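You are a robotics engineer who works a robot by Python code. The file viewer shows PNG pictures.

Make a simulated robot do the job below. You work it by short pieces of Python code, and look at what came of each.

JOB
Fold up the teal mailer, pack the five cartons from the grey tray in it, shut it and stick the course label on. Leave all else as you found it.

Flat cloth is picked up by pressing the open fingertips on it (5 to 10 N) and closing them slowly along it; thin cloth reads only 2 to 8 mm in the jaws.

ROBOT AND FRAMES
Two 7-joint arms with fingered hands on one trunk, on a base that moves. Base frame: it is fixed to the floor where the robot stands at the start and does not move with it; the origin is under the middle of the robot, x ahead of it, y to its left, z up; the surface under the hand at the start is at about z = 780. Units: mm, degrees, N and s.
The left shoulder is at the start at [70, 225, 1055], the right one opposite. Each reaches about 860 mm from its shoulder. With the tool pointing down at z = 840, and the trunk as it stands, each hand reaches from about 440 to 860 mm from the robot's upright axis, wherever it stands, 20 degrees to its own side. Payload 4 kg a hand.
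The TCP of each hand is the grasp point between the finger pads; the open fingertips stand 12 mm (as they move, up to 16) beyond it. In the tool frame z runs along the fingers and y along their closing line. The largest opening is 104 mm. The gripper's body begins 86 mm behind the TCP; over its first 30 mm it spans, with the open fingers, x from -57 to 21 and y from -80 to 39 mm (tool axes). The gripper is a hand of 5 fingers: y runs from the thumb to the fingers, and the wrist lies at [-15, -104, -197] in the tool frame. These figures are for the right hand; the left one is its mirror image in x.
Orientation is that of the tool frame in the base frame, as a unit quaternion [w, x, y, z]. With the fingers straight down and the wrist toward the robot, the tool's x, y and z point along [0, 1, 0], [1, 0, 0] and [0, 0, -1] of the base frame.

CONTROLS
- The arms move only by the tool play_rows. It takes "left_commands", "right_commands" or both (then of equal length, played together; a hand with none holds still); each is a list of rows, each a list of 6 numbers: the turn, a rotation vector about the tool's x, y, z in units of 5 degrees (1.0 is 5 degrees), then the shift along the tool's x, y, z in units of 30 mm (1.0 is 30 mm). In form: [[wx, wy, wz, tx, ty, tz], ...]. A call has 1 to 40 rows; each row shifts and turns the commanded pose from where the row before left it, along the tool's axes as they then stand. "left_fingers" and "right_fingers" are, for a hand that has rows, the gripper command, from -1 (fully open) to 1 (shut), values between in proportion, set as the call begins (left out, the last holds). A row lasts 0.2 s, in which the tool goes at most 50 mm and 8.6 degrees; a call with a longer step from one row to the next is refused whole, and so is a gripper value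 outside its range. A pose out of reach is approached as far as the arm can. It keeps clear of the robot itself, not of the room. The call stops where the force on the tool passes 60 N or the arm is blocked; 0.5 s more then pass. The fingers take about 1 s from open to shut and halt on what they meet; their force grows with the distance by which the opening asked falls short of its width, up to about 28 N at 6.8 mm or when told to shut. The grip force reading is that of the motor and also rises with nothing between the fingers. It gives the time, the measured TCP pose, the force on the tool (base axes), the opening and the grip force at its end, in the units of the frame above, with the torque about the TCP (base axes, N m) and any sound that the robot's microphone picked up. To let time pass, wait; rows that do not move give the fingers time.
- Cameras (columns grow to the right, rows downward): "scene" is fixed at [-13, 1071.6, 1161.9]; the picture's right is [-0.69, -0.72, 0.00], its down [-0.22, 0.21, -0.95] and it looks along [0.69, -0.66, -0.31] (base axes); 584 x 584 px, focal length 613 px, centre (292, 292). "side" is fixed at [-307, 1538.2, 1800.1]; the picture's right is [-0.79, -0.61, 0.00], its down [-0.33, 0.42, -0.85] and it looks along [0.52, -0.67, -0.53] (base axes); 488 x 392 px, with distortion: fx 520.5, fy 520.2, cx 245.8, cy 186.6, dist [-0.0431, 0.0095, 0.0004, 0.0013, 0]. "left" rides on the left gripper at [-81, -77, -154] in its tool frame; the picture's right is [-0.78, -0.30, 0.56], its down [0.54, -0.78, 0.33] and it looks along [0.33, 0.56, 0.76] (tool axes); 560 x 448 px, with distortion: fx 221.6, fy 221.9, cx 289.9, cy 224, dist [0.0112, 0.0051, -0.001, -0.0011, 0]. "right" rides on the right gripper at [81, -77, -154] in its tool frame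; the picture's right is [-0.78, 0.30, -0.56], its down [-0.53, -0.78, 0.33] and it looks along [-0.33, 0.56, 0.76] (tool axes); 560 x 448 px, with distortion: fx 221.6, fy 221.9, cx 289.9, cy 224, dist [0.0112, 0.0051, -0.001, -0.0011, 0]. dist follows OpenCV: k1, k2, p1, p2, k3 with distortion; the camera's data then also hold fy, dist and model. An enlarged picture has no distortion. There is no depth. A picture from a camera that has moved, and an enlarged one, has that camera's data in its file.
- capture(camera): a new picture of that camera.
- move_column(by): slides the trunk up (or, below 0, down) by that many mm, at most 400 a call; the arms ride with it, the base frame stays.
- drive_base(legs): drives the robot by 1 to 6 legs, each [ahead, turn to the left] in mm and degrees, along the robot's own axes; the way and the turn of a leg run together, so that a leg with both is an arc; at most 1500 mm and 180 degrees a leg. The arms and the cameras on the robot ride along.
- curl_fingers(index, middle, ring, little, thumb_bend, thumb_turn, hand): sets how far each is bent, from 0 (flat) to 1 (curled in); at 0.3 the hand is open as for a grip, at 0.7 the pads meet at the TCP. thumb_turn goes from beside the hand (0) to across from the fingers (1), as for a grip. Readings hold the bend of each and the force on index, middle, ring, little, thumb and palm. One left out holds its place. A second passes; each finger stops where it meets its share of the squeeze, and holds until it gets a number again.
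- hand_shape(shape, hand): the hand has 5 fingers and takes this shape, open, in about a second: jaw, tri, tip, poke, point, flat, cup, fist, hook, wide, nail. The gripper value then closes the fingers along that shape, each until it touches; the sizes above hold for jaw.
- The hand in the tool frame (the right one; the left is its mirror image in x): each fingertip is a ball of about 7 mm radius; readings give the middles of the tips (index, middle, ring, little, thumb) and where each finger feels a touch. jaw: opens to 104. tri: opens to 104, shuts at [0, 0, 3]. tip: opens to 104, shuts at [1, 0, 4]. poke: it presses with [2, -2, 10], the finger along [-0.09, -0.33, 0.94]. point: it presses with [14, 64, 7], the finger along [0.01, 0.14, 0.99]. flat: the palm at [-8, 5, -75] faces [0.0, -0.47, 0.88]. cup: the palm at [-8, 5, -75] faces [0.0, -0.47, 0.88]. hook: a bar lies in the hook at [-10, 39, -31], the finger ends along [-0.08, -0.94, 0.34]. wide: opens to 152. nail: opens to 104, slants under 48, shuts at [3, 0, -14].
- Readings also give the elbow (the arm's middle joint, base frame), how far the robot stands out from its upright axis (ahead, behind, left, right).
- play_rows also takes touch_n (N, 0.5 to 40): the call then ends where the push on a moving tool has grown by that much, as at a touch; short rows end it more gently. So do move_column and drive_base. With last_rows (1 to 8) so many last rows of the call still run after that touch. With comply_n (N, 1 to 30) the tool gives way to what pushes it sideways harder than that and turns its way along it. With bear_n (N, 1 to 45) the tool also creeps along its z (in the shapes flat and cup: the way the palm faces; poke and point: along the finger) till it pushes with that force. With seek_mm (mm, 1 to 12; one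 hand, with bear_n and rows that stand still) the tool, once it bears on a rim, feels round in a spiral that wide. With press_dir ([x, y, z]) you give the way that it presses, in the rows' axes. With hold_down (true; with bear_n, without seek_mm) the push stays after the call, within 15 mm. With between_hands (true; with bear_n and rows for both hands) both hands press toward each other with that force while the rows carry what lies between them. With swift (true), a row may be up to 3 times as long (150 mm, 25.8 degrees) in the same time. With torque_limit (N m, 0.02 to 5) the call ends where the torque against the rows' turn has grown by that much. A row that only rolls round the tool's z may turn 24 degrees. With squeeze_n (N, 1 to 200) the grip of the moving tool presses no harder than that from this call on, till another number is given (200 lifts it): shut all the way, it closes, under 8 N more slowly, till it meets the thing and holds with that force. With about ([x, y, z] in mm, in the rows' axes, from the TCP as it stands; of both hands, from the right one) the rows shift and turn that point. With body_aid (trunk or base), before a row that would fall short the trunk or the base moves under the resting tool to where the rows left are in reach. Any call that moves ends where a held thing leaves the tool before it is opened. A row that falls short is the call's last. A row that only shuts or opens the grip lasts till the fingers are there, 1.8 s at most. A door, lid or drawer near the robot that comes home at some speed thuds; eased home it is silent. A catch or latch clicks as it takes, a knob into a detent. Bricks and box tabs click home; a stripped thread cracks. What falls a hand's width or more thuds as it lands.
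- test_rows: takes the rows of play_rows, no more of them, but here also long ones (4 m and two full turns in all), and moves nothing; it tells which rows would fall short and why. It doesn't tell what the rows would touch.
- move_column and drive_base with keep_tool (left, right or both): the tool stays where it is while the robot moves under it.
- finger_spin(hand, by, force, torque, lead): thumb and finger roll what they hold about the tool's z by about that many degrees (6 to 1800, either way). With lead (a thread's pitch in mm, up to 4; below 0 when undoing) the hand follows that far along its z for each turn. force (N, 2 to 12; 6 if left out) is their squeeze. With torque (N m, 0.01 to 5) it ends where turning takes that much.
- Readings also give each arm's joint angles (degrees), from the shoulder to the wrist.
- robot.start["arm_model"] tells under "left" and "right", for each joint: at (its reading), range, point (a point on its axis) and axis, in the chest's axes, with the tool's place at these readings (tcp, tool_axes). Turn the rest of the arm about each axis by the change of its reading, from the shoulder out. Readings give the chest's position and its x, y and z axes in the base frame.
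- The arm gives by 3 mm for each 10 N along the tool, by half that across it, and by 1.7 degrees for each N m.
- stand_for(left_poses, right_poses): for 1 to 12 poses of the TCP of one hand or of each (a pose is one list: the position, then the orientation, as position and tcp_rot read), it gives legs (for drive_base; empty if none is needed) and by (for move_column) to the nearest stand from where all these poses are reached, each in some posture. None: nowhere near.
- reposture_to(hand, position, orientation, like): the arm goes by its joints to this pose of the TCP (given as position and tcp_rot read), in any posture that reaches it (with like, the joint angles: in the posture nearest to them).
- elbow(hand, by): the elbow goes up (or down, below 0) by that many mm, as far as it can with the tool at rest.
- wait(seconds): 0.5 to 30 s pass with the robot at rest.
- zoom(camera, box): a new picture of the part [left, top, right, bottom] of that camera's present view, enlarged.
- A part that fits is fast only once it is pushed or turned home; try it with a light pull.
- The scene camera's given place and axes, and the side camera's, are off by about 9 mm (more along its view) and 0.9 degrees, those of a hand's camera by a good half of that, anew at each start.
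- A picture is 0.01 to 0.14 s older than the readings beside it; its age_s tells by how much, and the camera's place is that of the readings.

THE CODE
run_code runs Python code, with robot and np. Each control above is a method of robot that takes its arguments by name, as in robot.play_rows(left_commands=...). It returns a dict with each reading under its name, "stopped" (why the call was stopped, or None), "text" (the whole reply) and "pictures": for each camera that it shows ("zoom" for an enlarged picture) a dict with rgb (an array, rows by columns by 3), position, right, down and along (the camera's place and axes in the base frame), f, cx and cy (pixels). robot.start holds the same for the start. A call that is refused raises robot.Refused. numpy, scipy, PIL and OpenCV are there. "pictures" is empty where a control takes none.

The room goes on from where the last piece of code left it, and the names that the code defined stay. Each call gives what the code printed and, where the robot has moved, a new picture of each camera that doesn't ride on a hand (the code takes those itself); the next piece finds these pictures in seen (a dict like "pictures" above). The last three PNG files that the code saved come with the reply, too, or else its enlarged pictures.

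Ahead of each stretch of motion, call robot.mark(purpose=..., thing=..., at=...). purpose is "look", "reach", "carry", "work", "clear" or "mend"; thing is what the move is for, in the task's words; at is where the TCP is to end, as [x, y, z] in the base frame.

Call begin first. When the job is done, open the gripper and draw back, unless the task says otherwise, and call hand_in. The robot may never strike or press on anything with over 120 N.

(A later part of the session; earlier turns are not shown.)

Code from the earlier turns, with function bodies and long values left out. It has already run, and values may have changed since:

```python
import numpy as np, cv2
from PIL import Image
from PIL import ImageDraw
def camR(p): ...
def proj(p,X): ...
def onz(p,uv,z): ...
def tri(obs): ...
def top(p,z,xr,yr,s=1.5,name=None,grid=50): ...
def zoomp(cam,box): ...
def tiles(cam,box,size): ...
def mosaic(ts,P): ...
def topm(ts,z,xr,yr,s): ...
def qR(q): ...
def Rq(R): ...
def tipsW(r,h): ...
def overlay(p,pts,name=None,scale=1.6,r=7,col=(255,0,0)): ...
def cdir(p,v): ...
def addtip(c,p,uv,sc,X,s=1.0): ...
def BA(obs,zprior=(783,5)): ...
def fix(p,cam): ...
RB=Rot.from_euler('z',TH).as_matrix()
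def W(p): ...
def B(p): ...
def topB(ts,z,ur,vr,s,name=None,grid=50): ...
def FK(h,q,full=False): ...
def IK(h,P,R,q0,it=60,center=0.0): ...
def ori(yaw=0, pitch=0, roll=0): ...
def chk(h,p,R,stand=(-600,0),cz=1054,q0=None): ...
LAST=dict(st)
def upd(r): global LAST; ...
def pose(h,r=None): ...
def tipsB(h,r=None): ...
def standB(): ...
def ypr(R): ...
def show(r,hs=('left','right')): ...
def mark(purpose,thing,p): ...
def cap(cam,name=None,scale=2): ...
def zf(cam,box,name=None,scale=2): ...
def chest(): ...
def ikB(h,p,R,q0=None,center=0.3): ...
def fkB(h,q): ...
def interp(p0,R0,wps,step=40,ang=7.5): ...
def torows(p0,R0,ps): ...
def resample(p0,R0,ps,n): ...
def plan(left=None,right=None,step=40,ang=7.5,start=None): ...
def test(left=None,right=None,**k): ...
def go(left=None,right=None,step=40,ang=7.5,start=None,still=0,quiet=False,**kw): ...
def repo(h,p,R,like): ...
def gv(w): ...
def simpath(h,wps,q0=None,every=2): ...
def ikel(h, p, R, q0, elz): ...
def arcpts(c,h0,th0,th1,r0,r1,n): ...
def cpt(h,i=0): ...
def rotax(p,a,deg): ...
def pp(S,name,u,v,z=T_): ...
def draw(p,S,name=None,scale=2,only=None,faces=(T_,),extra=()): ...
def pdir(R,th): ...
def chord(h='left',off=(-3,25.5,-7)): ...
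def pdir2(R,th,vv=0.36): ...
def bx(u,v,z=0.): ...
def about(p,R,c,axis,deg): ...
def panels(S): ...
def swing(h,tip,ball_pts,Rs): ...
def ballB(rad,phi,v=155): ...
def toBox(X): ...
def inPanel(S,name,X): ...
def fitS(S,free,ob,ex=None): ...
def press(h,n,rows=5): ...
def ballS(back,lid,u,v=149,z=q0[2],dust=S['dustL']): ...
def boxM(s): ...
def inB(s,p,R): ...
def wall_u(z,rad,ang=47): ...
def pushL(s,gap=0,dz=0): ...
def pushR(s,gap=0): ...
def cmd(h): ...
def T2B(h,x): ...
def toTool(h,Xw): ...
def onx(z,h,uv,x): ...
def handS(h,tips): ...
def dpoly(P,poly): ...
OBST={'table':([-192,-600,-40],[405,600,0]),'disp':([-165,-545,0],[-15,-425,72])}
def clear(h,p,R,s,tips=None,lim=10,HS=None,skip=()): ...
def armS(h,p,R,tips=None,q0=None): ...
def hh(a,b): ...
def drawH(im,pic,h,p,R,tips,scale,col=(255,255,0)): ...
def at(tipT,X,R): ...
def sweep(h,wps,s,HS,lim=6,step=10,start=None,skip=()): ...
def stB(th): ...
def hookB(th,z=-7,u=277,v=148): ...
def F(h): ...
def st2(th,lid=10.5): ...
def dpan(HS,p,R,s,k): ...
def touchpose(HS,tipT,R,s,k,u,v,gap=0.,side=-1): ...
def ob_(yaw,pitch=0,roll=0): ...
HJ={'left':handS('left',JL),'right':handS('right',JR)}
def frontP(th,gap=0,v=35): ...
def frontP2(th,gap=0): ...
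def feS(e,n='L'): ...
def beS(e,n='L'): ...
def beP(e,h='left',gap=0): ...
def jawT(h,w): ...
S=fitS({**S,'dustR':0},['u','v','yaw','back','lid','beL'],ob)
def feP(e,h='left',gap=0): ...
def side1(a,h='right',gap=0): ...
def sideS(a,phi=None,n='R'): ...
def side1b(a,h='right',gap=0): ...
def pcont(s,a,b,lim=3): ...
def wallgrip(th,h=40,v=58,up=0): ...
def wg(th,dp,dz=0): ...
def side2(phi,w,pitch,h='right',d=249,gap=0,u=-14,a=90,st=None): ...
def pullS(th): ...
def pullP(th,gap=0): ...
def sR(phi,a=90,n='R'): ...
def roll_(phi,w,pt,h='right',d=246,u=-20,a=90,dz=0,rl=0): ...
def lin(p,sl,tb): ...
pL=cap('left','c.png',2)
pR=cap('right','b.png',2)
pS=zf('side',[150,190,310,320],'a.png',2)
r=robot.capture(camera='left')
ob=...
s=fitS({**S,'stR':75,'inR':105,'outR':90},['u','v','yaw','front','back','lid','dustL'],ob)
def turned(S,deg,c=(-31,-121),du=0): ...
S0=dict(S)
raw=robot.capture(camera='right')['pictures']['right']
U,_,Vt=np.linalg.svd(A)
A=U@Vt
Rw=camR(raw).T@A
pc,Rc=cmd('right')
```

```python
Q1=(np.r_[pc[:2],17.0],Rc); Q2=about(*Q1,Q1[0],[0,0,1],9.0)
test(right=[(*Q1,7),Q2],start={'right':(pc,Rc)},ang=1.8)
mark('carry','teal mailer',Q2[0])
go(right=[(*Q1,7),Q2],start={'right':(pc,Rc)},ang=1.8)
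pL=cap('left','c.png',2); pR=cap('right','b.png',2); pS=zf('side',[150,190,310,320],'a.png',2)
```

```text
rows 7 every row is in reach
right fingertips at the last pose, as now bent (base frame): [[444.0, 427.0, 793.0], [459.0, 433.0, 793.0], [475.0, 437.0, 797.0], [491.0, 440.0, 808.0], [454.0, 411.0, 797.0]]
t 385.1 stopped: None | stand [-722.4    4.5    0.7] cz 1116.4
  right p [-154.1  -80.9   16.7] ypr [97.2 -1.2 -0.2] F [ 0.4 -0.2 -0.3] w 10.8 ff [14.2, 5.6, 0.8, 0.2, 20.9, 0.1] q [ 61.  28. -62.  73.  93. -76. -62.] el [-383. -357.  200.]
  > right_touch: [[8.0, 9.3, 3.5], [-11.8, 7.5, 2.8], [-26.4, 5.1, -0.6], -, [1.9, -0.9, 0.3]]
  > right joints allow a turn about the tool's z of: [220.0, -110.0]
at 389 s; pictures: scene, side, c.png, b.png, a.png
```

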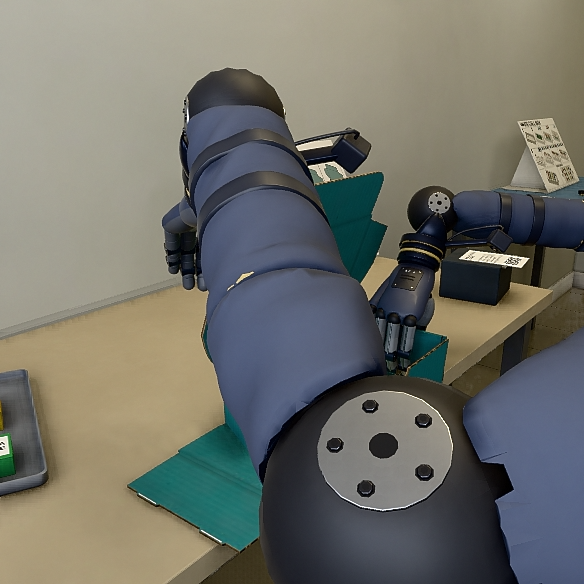

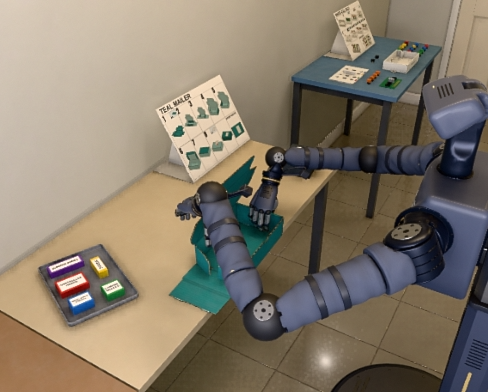

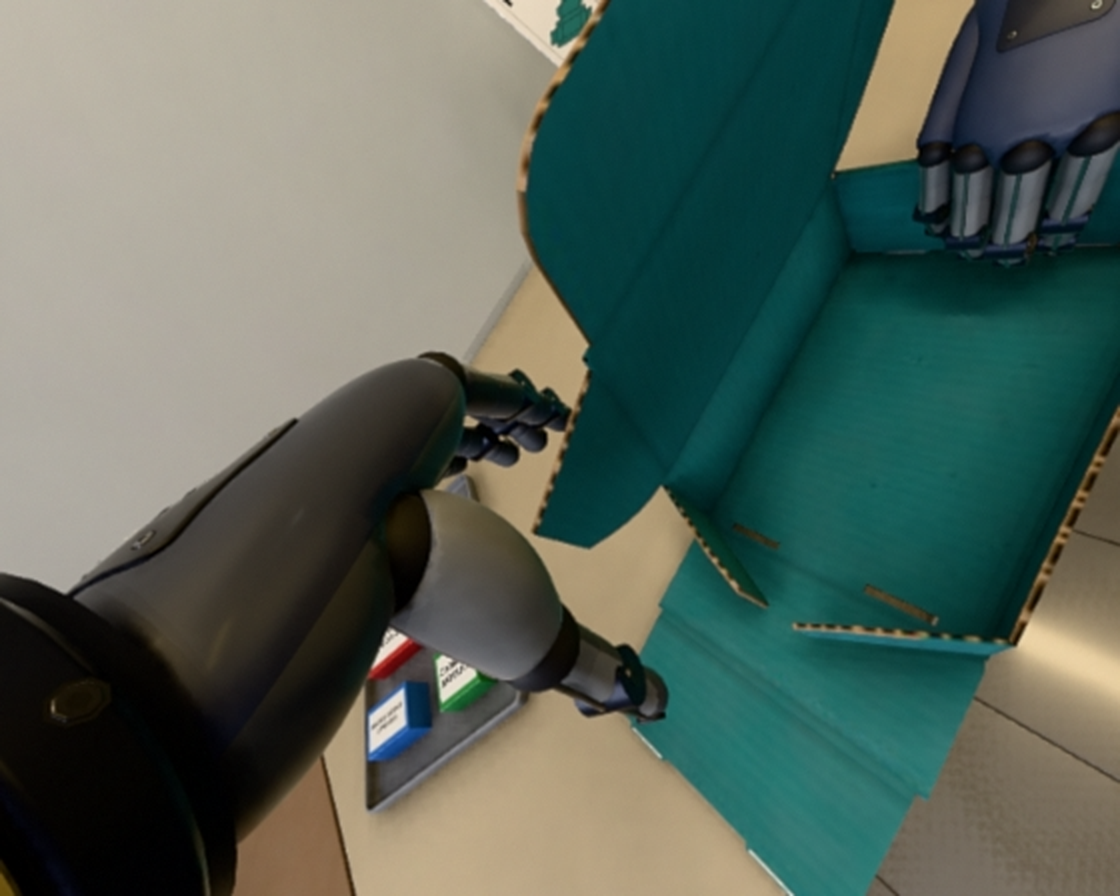

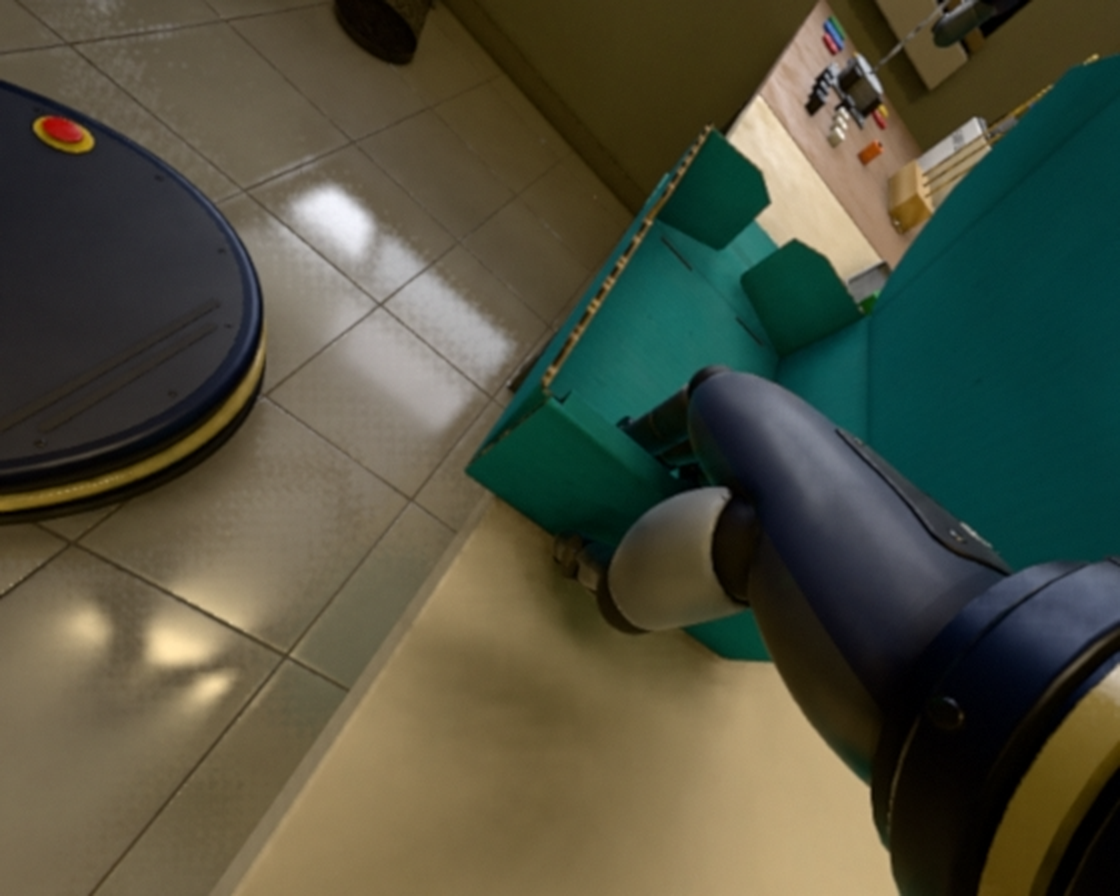

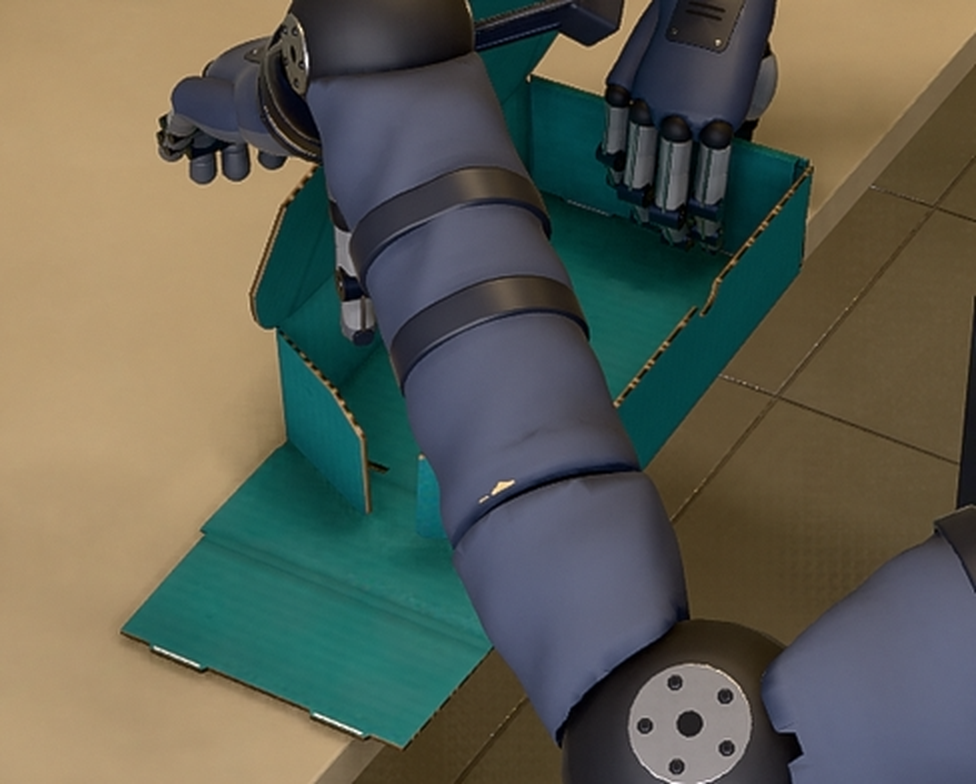

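```python
ob=[(pL,2,(660,607),'outL',82.7,197),(pL,2,(926,799),'outL',-82.7,197),(pS,2,(121,632),'inL',75.5,273),(pS,2,(403,748),'inL',-75.5,273),(pS,2,(201,531),'outL',82.7,197),
    (pL,2,(1016,645),'front',-152.5,123,0),(pL,2,(665,486),'back',152.2,123),(pS,2,(811,170),'front',-152.5,-123,0),(pR,2,(467,472),'base',-82.7,-126,0),(pL,2,(535,531),'dustL',283,176.5,1.4),(pL,2,(590,547),'dustL',222,176.5,1.4),(pR,2,(724,658),'base',82.7,-126,0)]
s=fitS(S,['u','v','yaw','front','back','lid'],ob); S.update(s)
print('corner',bx(-75.5,273),'tips',np.round([toBox(x) for x in tipsB('right')],1))
# press pose
T=jawT('right',30); T[:4,2]-=2.5
R=ob_(90,0); Ptop=at((T[0]+T[1])/2,bx(-28,-120.5,76+7+3),R)
print(toBox(Ptop[0]),clear('right',*Ptop,S,HS=handS('right',T),lim=12))
```

```text
{'u': -127.71, 'v': 46.01, 'yaw': 2.43, 'front': 84.96, 'back': 89.22, 'lid': 20.54} res [1.2 0.8 0.3 0.7 1.7 0.7 1.6 1.4 2.2 1.4 2.  1.2] []
corner [-214.7  315.6    0. ] tips [[ -40.  -113.6   12.5]
 [ -21.7 -112.4   13.6]
 [  -5.4 -112.7   17.2]
 [   9.9 -112.1   28. ]
 [ -32.4 -131.8   16.4]]
[ -30.5 -142.5   90.6] {'mT>stR': 3.1, 'iT>stR': 3.3, 'mT>inR': 4.4, 'iT>inR': 4.7, 'mT>outR': 6.5, 'iT>outR': 6.7, 'rT>stR': 6.9, 'm3>stR': 8.0, 'rT>inR': 8.3, 'iT>feR': 8.5, 'm3>inR': 8.9, 'i3>stR': 9.1, 'i3>inR': 10.1, 'rT>outR': 10.4}
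at 389 s; pictures: none, as the robot has not moved
```

```python
Q3=about(*Q2,Q2[0],[0,0,1],3.4)
test(right=[Q3],start={'right':Q2},ang=1.8)
go(right=[Q3],start={'right':Q2},ang=1.8)
pL=cap('left','c.png',2); pR=cap('right','b.png',2); pS=zf('side',[150,190,310,320],'a.png',2)
```

```text
rows 2 every row is in reach
right fingertips at the last pose, as now bent (base frame): [[444.0, 429.0, 793.0], [458.0, 433.0, 793.0], [474.0, 437.0, 797.0], [489.0, 441.0, 808.0], [454.0, 412.0, 797.0]]
t 391.9 stopped: None | stand [-722.4    4.5    0.7] cz 1116.4
  right p [-154.1  -81.    16.3] ypr [100.7  -0.8  -0.1] F [0.8 0.5 0.5] w 10.0 ff [14.9, 5.0, 1.4, 0.1, 21.2, 0.0] q [ 62.  27. -62.  70.  94. -79. -66.] el [-380. -348.  201.]
  > right_touch: [[3.5, 9.2, 3.7], [-10.6, 7.1, 3.8], [-25.3, 4.4, -1.2], -, [-1.4, -0.4, 0.0]]
  > right joints allow a turn about the tool's z of: [220.0, -100.0]
at 395 s; pictures: scene, side, c.png, b.png, a.png
```

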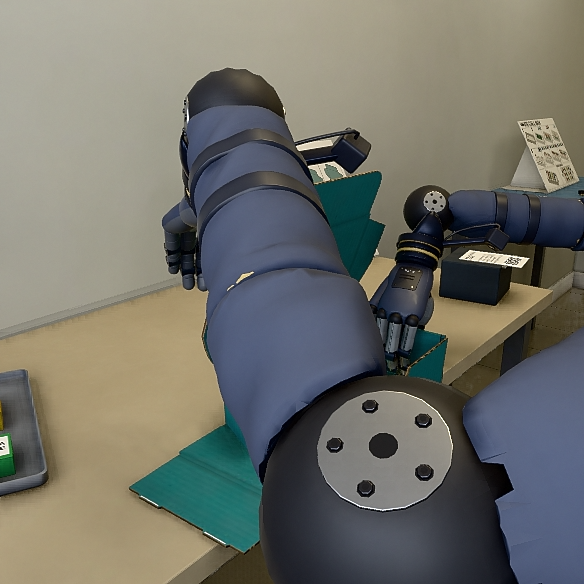

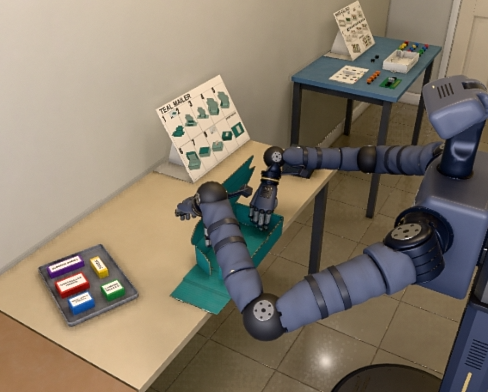

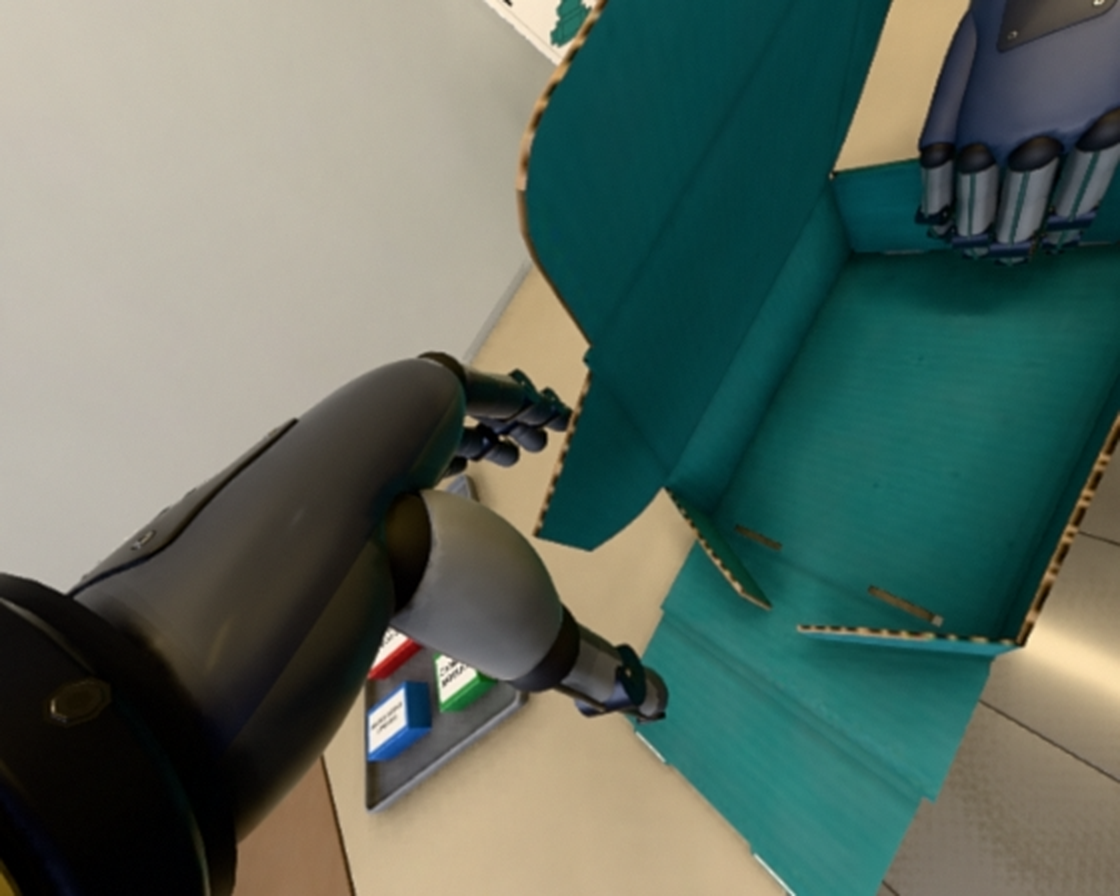

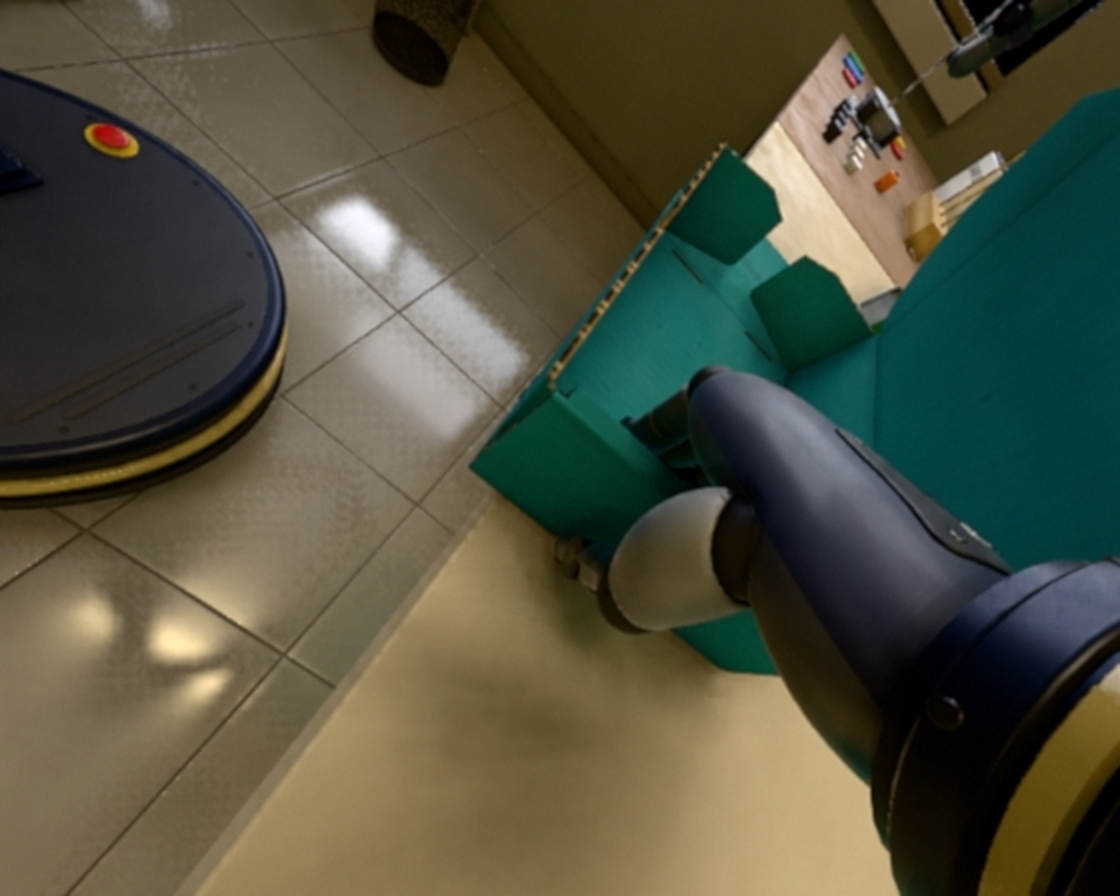

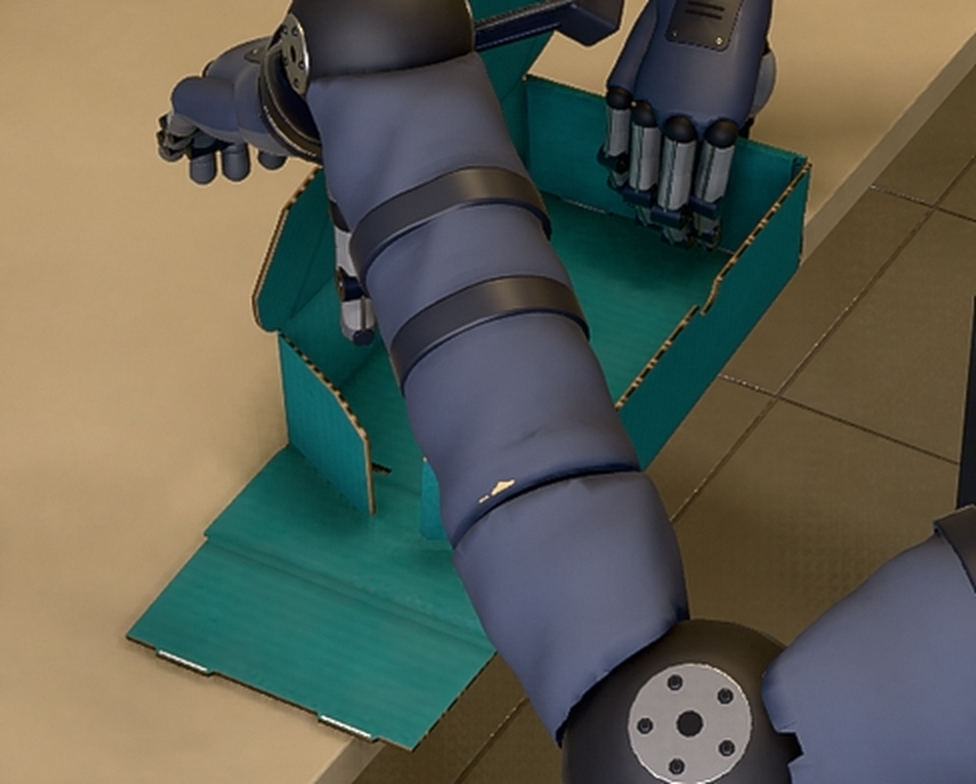

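```python
ob=[(pL,2,(663,610),'outL',82.7,197),(pL,2,(933,801),'outL',-82.7,197),(pS,2,(126,635),'inL',75.5,273),(pS,2,(412,749),'inL',-75.5,273),(pS,2,(204,534),'outL',82.7,197),
    (pL,2,(1021,646),'front',-152.5,123,0),(pL,2,(666,488),'back',152.2,123),(pS,2,(810,166),'front',-152.5,-123,0),(pR,2,(470,465),'base',-82.7,-126,0),(pR,2,(721,668),'base',82.7,-126,0)]
s=fitS(S,['u','v','yaw','front','back'],ob); S.update(s)
T=jawT('right',34); T[:4,2]-=2.5
R=ob_(90,0); Ptop=at((T[0]+T[1])/2,bx(-28,-120.5,76+7+4),R)
U1=(bx(-31,-123,45),ob_(92,0)); U2=(bx(-31,-125,84),ob_(90,0)); U3=(bx(-31,-133,94),ob_(90,0))
sweep('right',[U1,U2,U3,Ptop],S,handS('right',T),lim=5,step=4)
test(right=[U1,U2,U3,Ptop],step=25)
mark('reach','top of the right side wall',Ptop[0])
go(right=[(*Q3,),U1,U2,U3,Ptop],start={'right':Q3},step=25,right_fingers=gv(34))
print(np.round([toBox(x) for x in tipsB('right')],1))
pz=zf('left',[400,50,560,178],'c.png',2); pR=cap('right','b.png',2); pS=zf('side',[236,196,284,234],'a.png',2)
```

```text
{'u': -129.04, 'v': 46.45, 'yaw': 2.93, 'front': 86.06, 'back': 88.24} res [1.6 0.4 0.4 0.3 1.5 0.7 1.8 0.3 2.7 1. ] []
right sweep {'mT>stR': (4.0, '25/25'), 'iT>stR': (4.4, '25/25'), 'mT>base': (4.8, '1/25')}
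rows 6 every row is in reach
right fingertips at the last pose, as now bent (base frame): [[453.0, 412.0, 869.0], [466.0, 414.0, 869.0], [482.0, 415.0, 873.0], [496.0, 418.0, 885.0], [458.0, 394.0, 872.0]]
t 400.4 stopped: None | stand [-722.4    4.5    0.7] cz 1117.6
  right p [-152.7  -99.4   93.3] ypr [92.5 -0.2  0.4] F [ 0.1 -0.   0.3] w 33.8 ff [0.0, 0.0, 0.0, 0.0, 0.0, 0.1] q [ 66.  32. -59.  78.  96. -80. -53.] el [-381. -375.  233.]
  > right joints allow a turn about the tool's z of: [220.0, -110.0]
[[ -36.9 -119.7   89.6]
 [ -19.3 -119.9   88.9]
 [  -3.5 -120.8   92.7]
 [  11.4 -119.   104.9]
 [ -31.6 -169.8   90.7]]
at 404 s; pictures: scene, side, c.png, b.png, a.png
```

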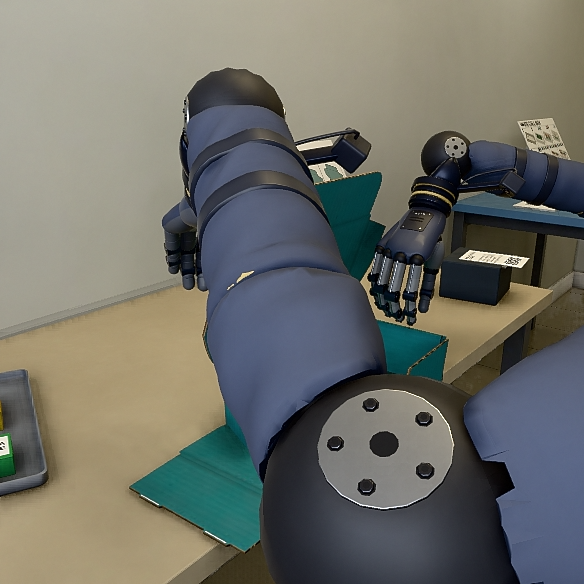

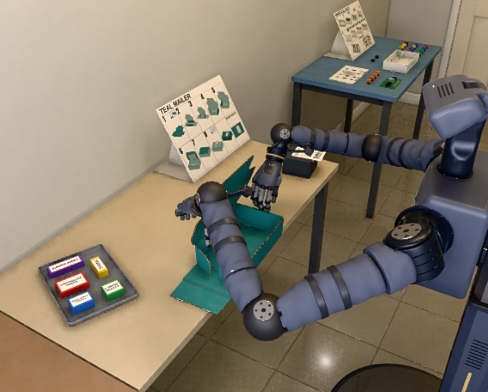

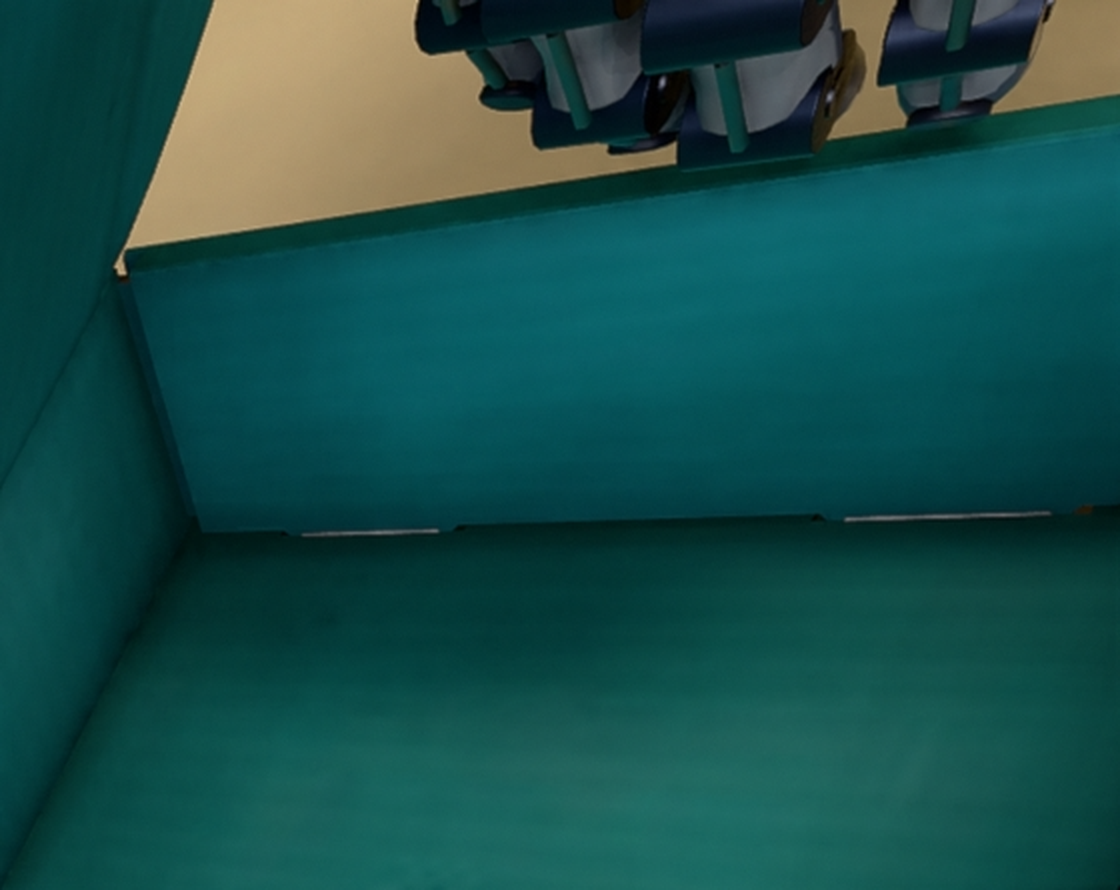

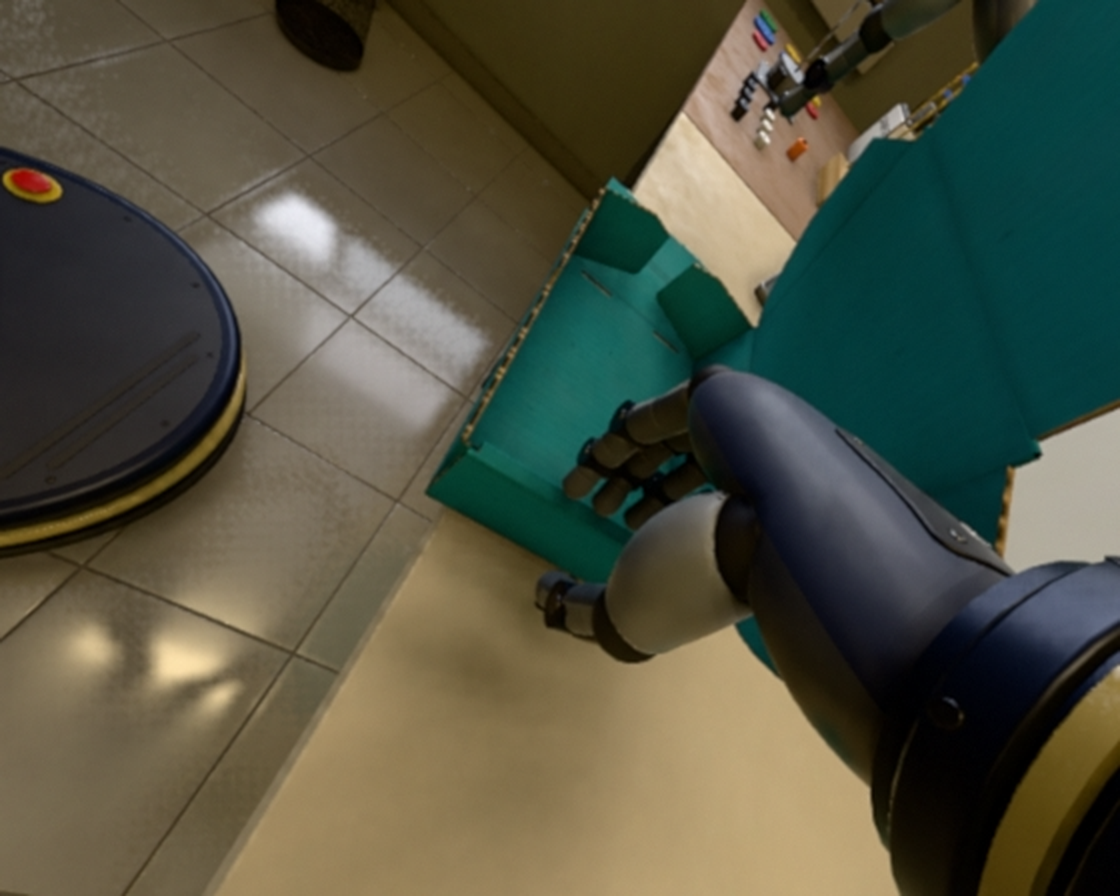

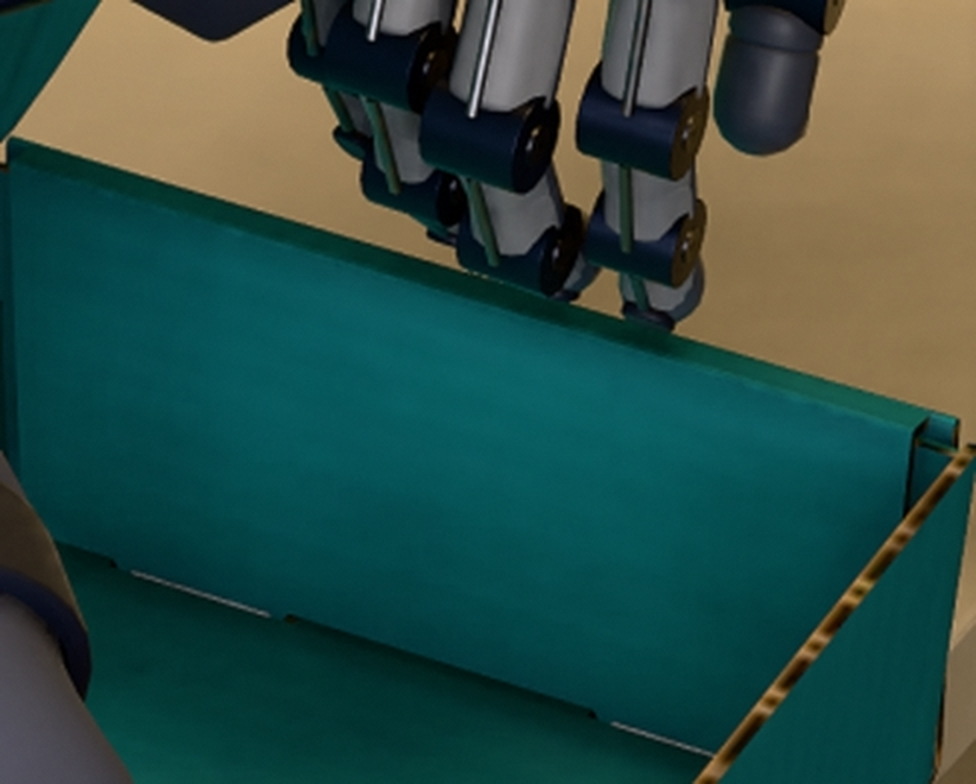

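```python
ob2=[(pS,2,(912,429),'inR',-78.7,-203,0),(pS,2,(958,421),'outR',-82.7,-197,0),(pS,2,(11,139),'stR',78.7,-197,0),(pz,2,(127,252),'stR',78.7,-197,0),(pz,2,(200,531),'inR',75.5,-273,0),(pR,2,(426,491),'base',-82.7,-126,0),(pR,2,(467,447),'outR',-82.7,-197,0),(pR,2,(737,627),'base',82.7,-126,0)]
s=fitS({**S,'stR':80,'inR':100,'outR':90},['outR','inR'],ob2)
print(toBox(pp(s,'stR',-28,-197,0)),toBox(pp(s,'stR',-28,-203,0)))
for p_,uv in ((pS,(912,429)),(pS,(958,421)),(pR,(467,447))): print(toBox(B(onz(p_,np.array(uv)/2,W([0,0,74.5])[2]))))
```

```text
{'outR': 89.5, 'inR': 102.42} res [ 1.9  1.6  2.1  3.3  1.4  1.6  2.2 63.4] []
[ -28.  -126.4   74.3] [ -28.  -120.5   75.4]
[ -79.8 -120.4   74.5]
[ -85.2 -125.7   74.5]
[ -84.5 -126.7   74.5]
at 404 s; pictures: none, as the robot has not moved
```

```python
mark('work','top of the right side wall',pose('right')[0]-[0,0,12])
r=upd(robot.play_rows(right_commands=[[0,0,0,0,-0.5/30,0]]*2+[[0]*6]*7,bear_n=22)); show(r,['right'])
print(np.round([toBox(x) for x in tipsB('right')],1))
pz=zf('left',[400,50,560,178],'c.png',2); pS=zf('side',[236,196,284,234],'a.png',2)
```

```text
t 406.7 stopped: None | stand [-722.4    4.5    0.7] cz 1118.3
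  right p [-151.3  -95.8   85.1] ypr [92.4  1.  -0.7] F [-0.7  1.8 22. ] w 33.4 ff [0.1, 22.8, 0.0, 0.0, 0.1, 0.0] q [ 65.  32. -58.  78.  96. -79. -55.] el [-384. -377.  226.]
  > left_mean force: [0.11, -0.2, 0.04]
  > right_mean force: [0.26, 1.33, 18.34]
  > right_touch: [-, [-6.8, 19.1, 10.1], -, -, -]
  > right joints allow a turn about the tool's z of: [220.0, -110.0]
  > heard: click, click
[[ -35.3 -116.1   81.8]
 [ -19.  -120.2   82.3]
 [  -1.9 -117.2   85.5]
 [  12.8 -115.8   98. ]
 [ -30.  -166.1   82. ]]
at 409 s; pictures: scene, side, c.png, a.png
```

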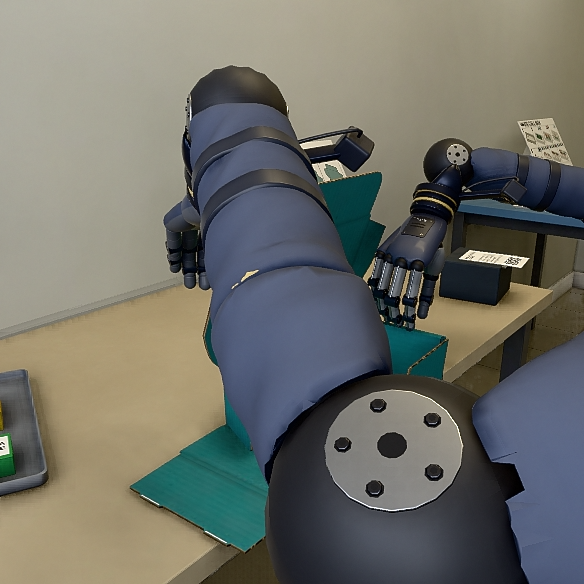

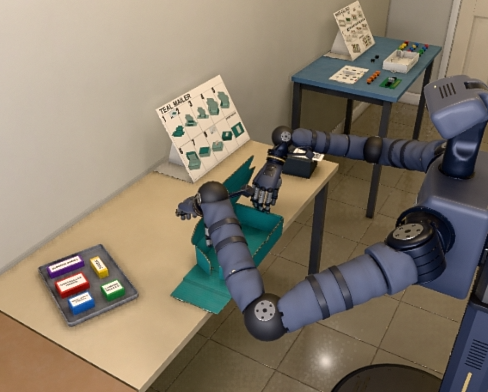

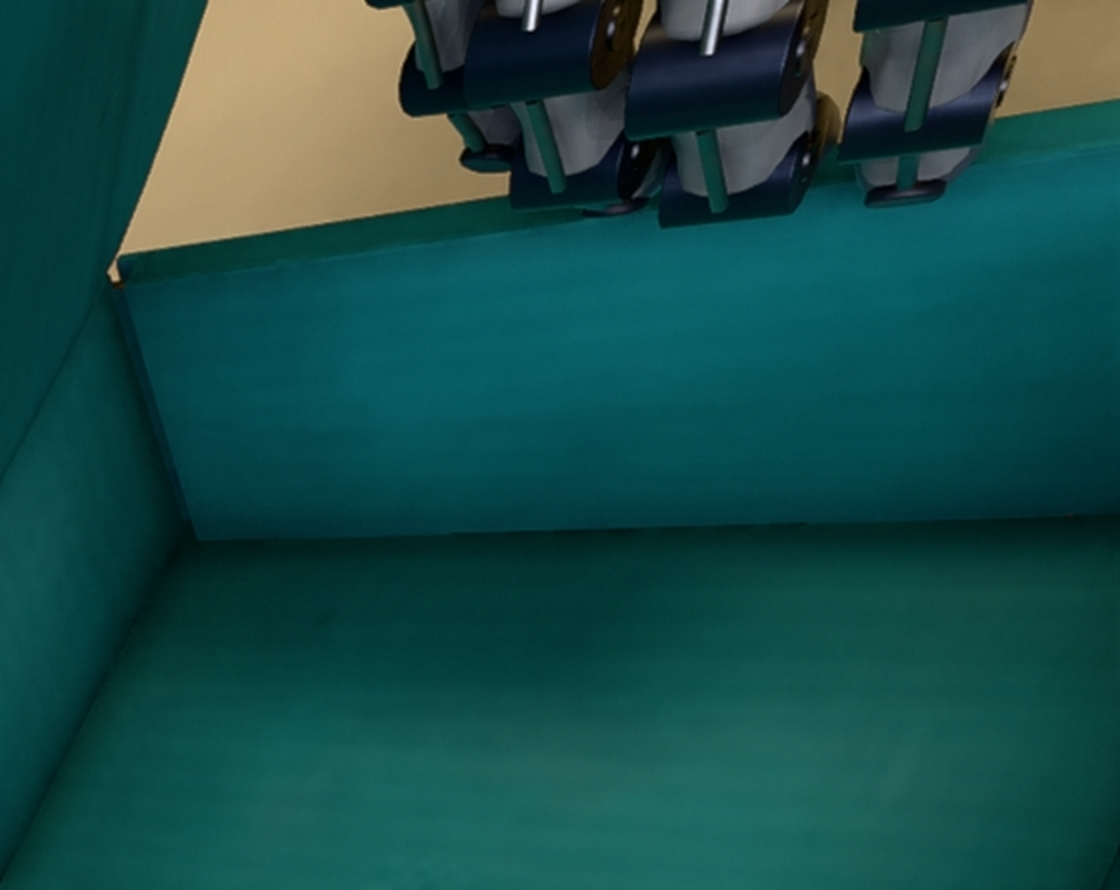

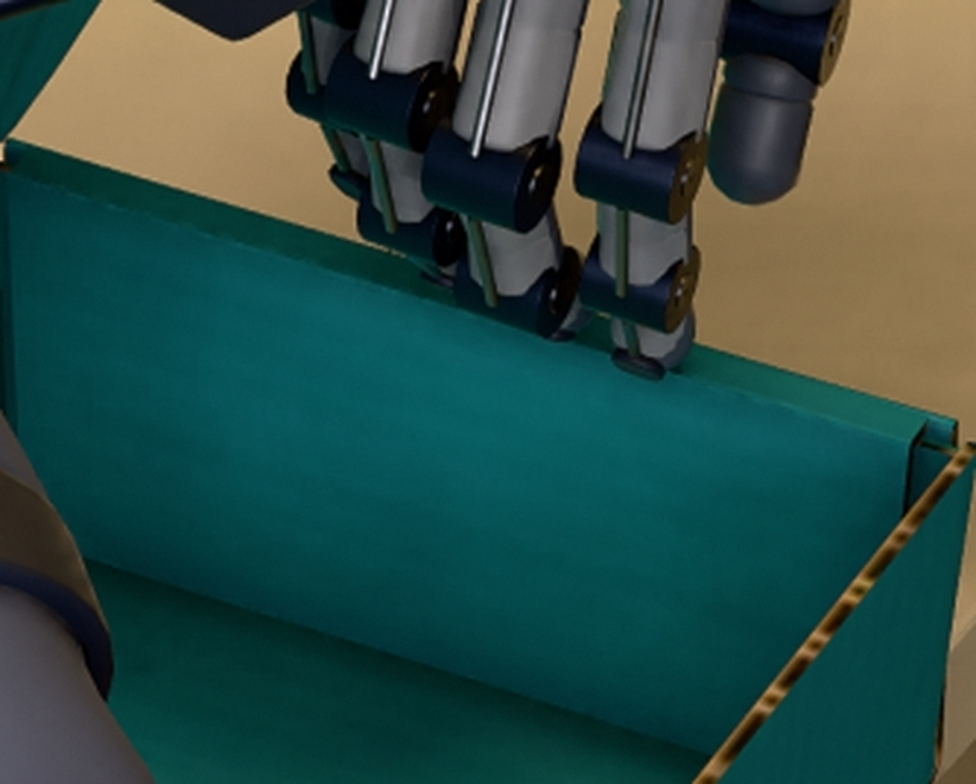

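```python
S.update(outR=90,stR=90,inR=90,feR=90,beR=90,front=88,back=89)
def circ(pic,h,name,sc=2,names=('flange','wrist','cam','palm'),HS=None):
    im=Image.fromarray(pic['rgb']).resize((pic['rgb'].shape[1]*sc,pic['rgb'].shape[0]*sc),Image.LANCZOS); d=ImageDraw.Draw(im)
    p,R=pose(h); N,C,r=HS or handS(h,LAST[h+'_fingertips'])
    for n,c,rr in zip(N,C,r):
        if n in names:
            X=W(p+R@c); u=proj(pic,X)*sc; q=rr/np.linalg.norm(X-pic['position'])*pic['f']*sc; d.ellipse([u[0]-q,u[1]-q,u[0]+q,u[1]+q],outline=(255,60,60))
    im.save(name)
circ(zf('side',[230,110,340,215]),'right','a.png'); circ(zf('scene',[350,120,560,330]),'right','b.png')
print([(j['range']) for j in robot.start['arm_model']['right']['joints']] if 'joints' in robot.start['arm_model']['right'] else robot.start['arm_model']['right'])
```

```text
{'at': [111.3, 10.67, -75.48, 92.61, -105.21, 101.82, -101.61], 'range': [[-66.0, 170.0], [-23.0, 147.0], [-147.0, 147.0], [2.0, 144.0], [-164.0, 164.0], [-115.0, 115.0], [-172.0, 172.0]], 'point': [[69.8, -155.2, 0.0], [69.8, -225.2, 0.0], [160.5, -243.6, 35.4], [373.5, -267.3, 123.8], [395.2, -175.1, 159.2], [402.5, 27.0, 218.8], [435.5, 27.0, 174.8]], 'axis': [[0.0, -1.0, -0.0002], [0.3633, 0.0002, -0.9317], [0.9156, -0.1852, 0.357], [-0.395, -0.2466, 0.885], [0.0342, 0.9587, 0.2824], [-0.7823, 0.2015, -0.5894], [0.6018, 0.0001, -0.7987]], 'slides': [False, False, False, False, False, False, False], 'tcp': [506.9, 42.1, 21.5], 'tool_axes': [[0.0001, 1.0, 0.0002], [1.0, -0.0001, 0.0], [0.0, 0.0002, -1.0]]}
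at 412 s; pictures: a.png, b.png
```

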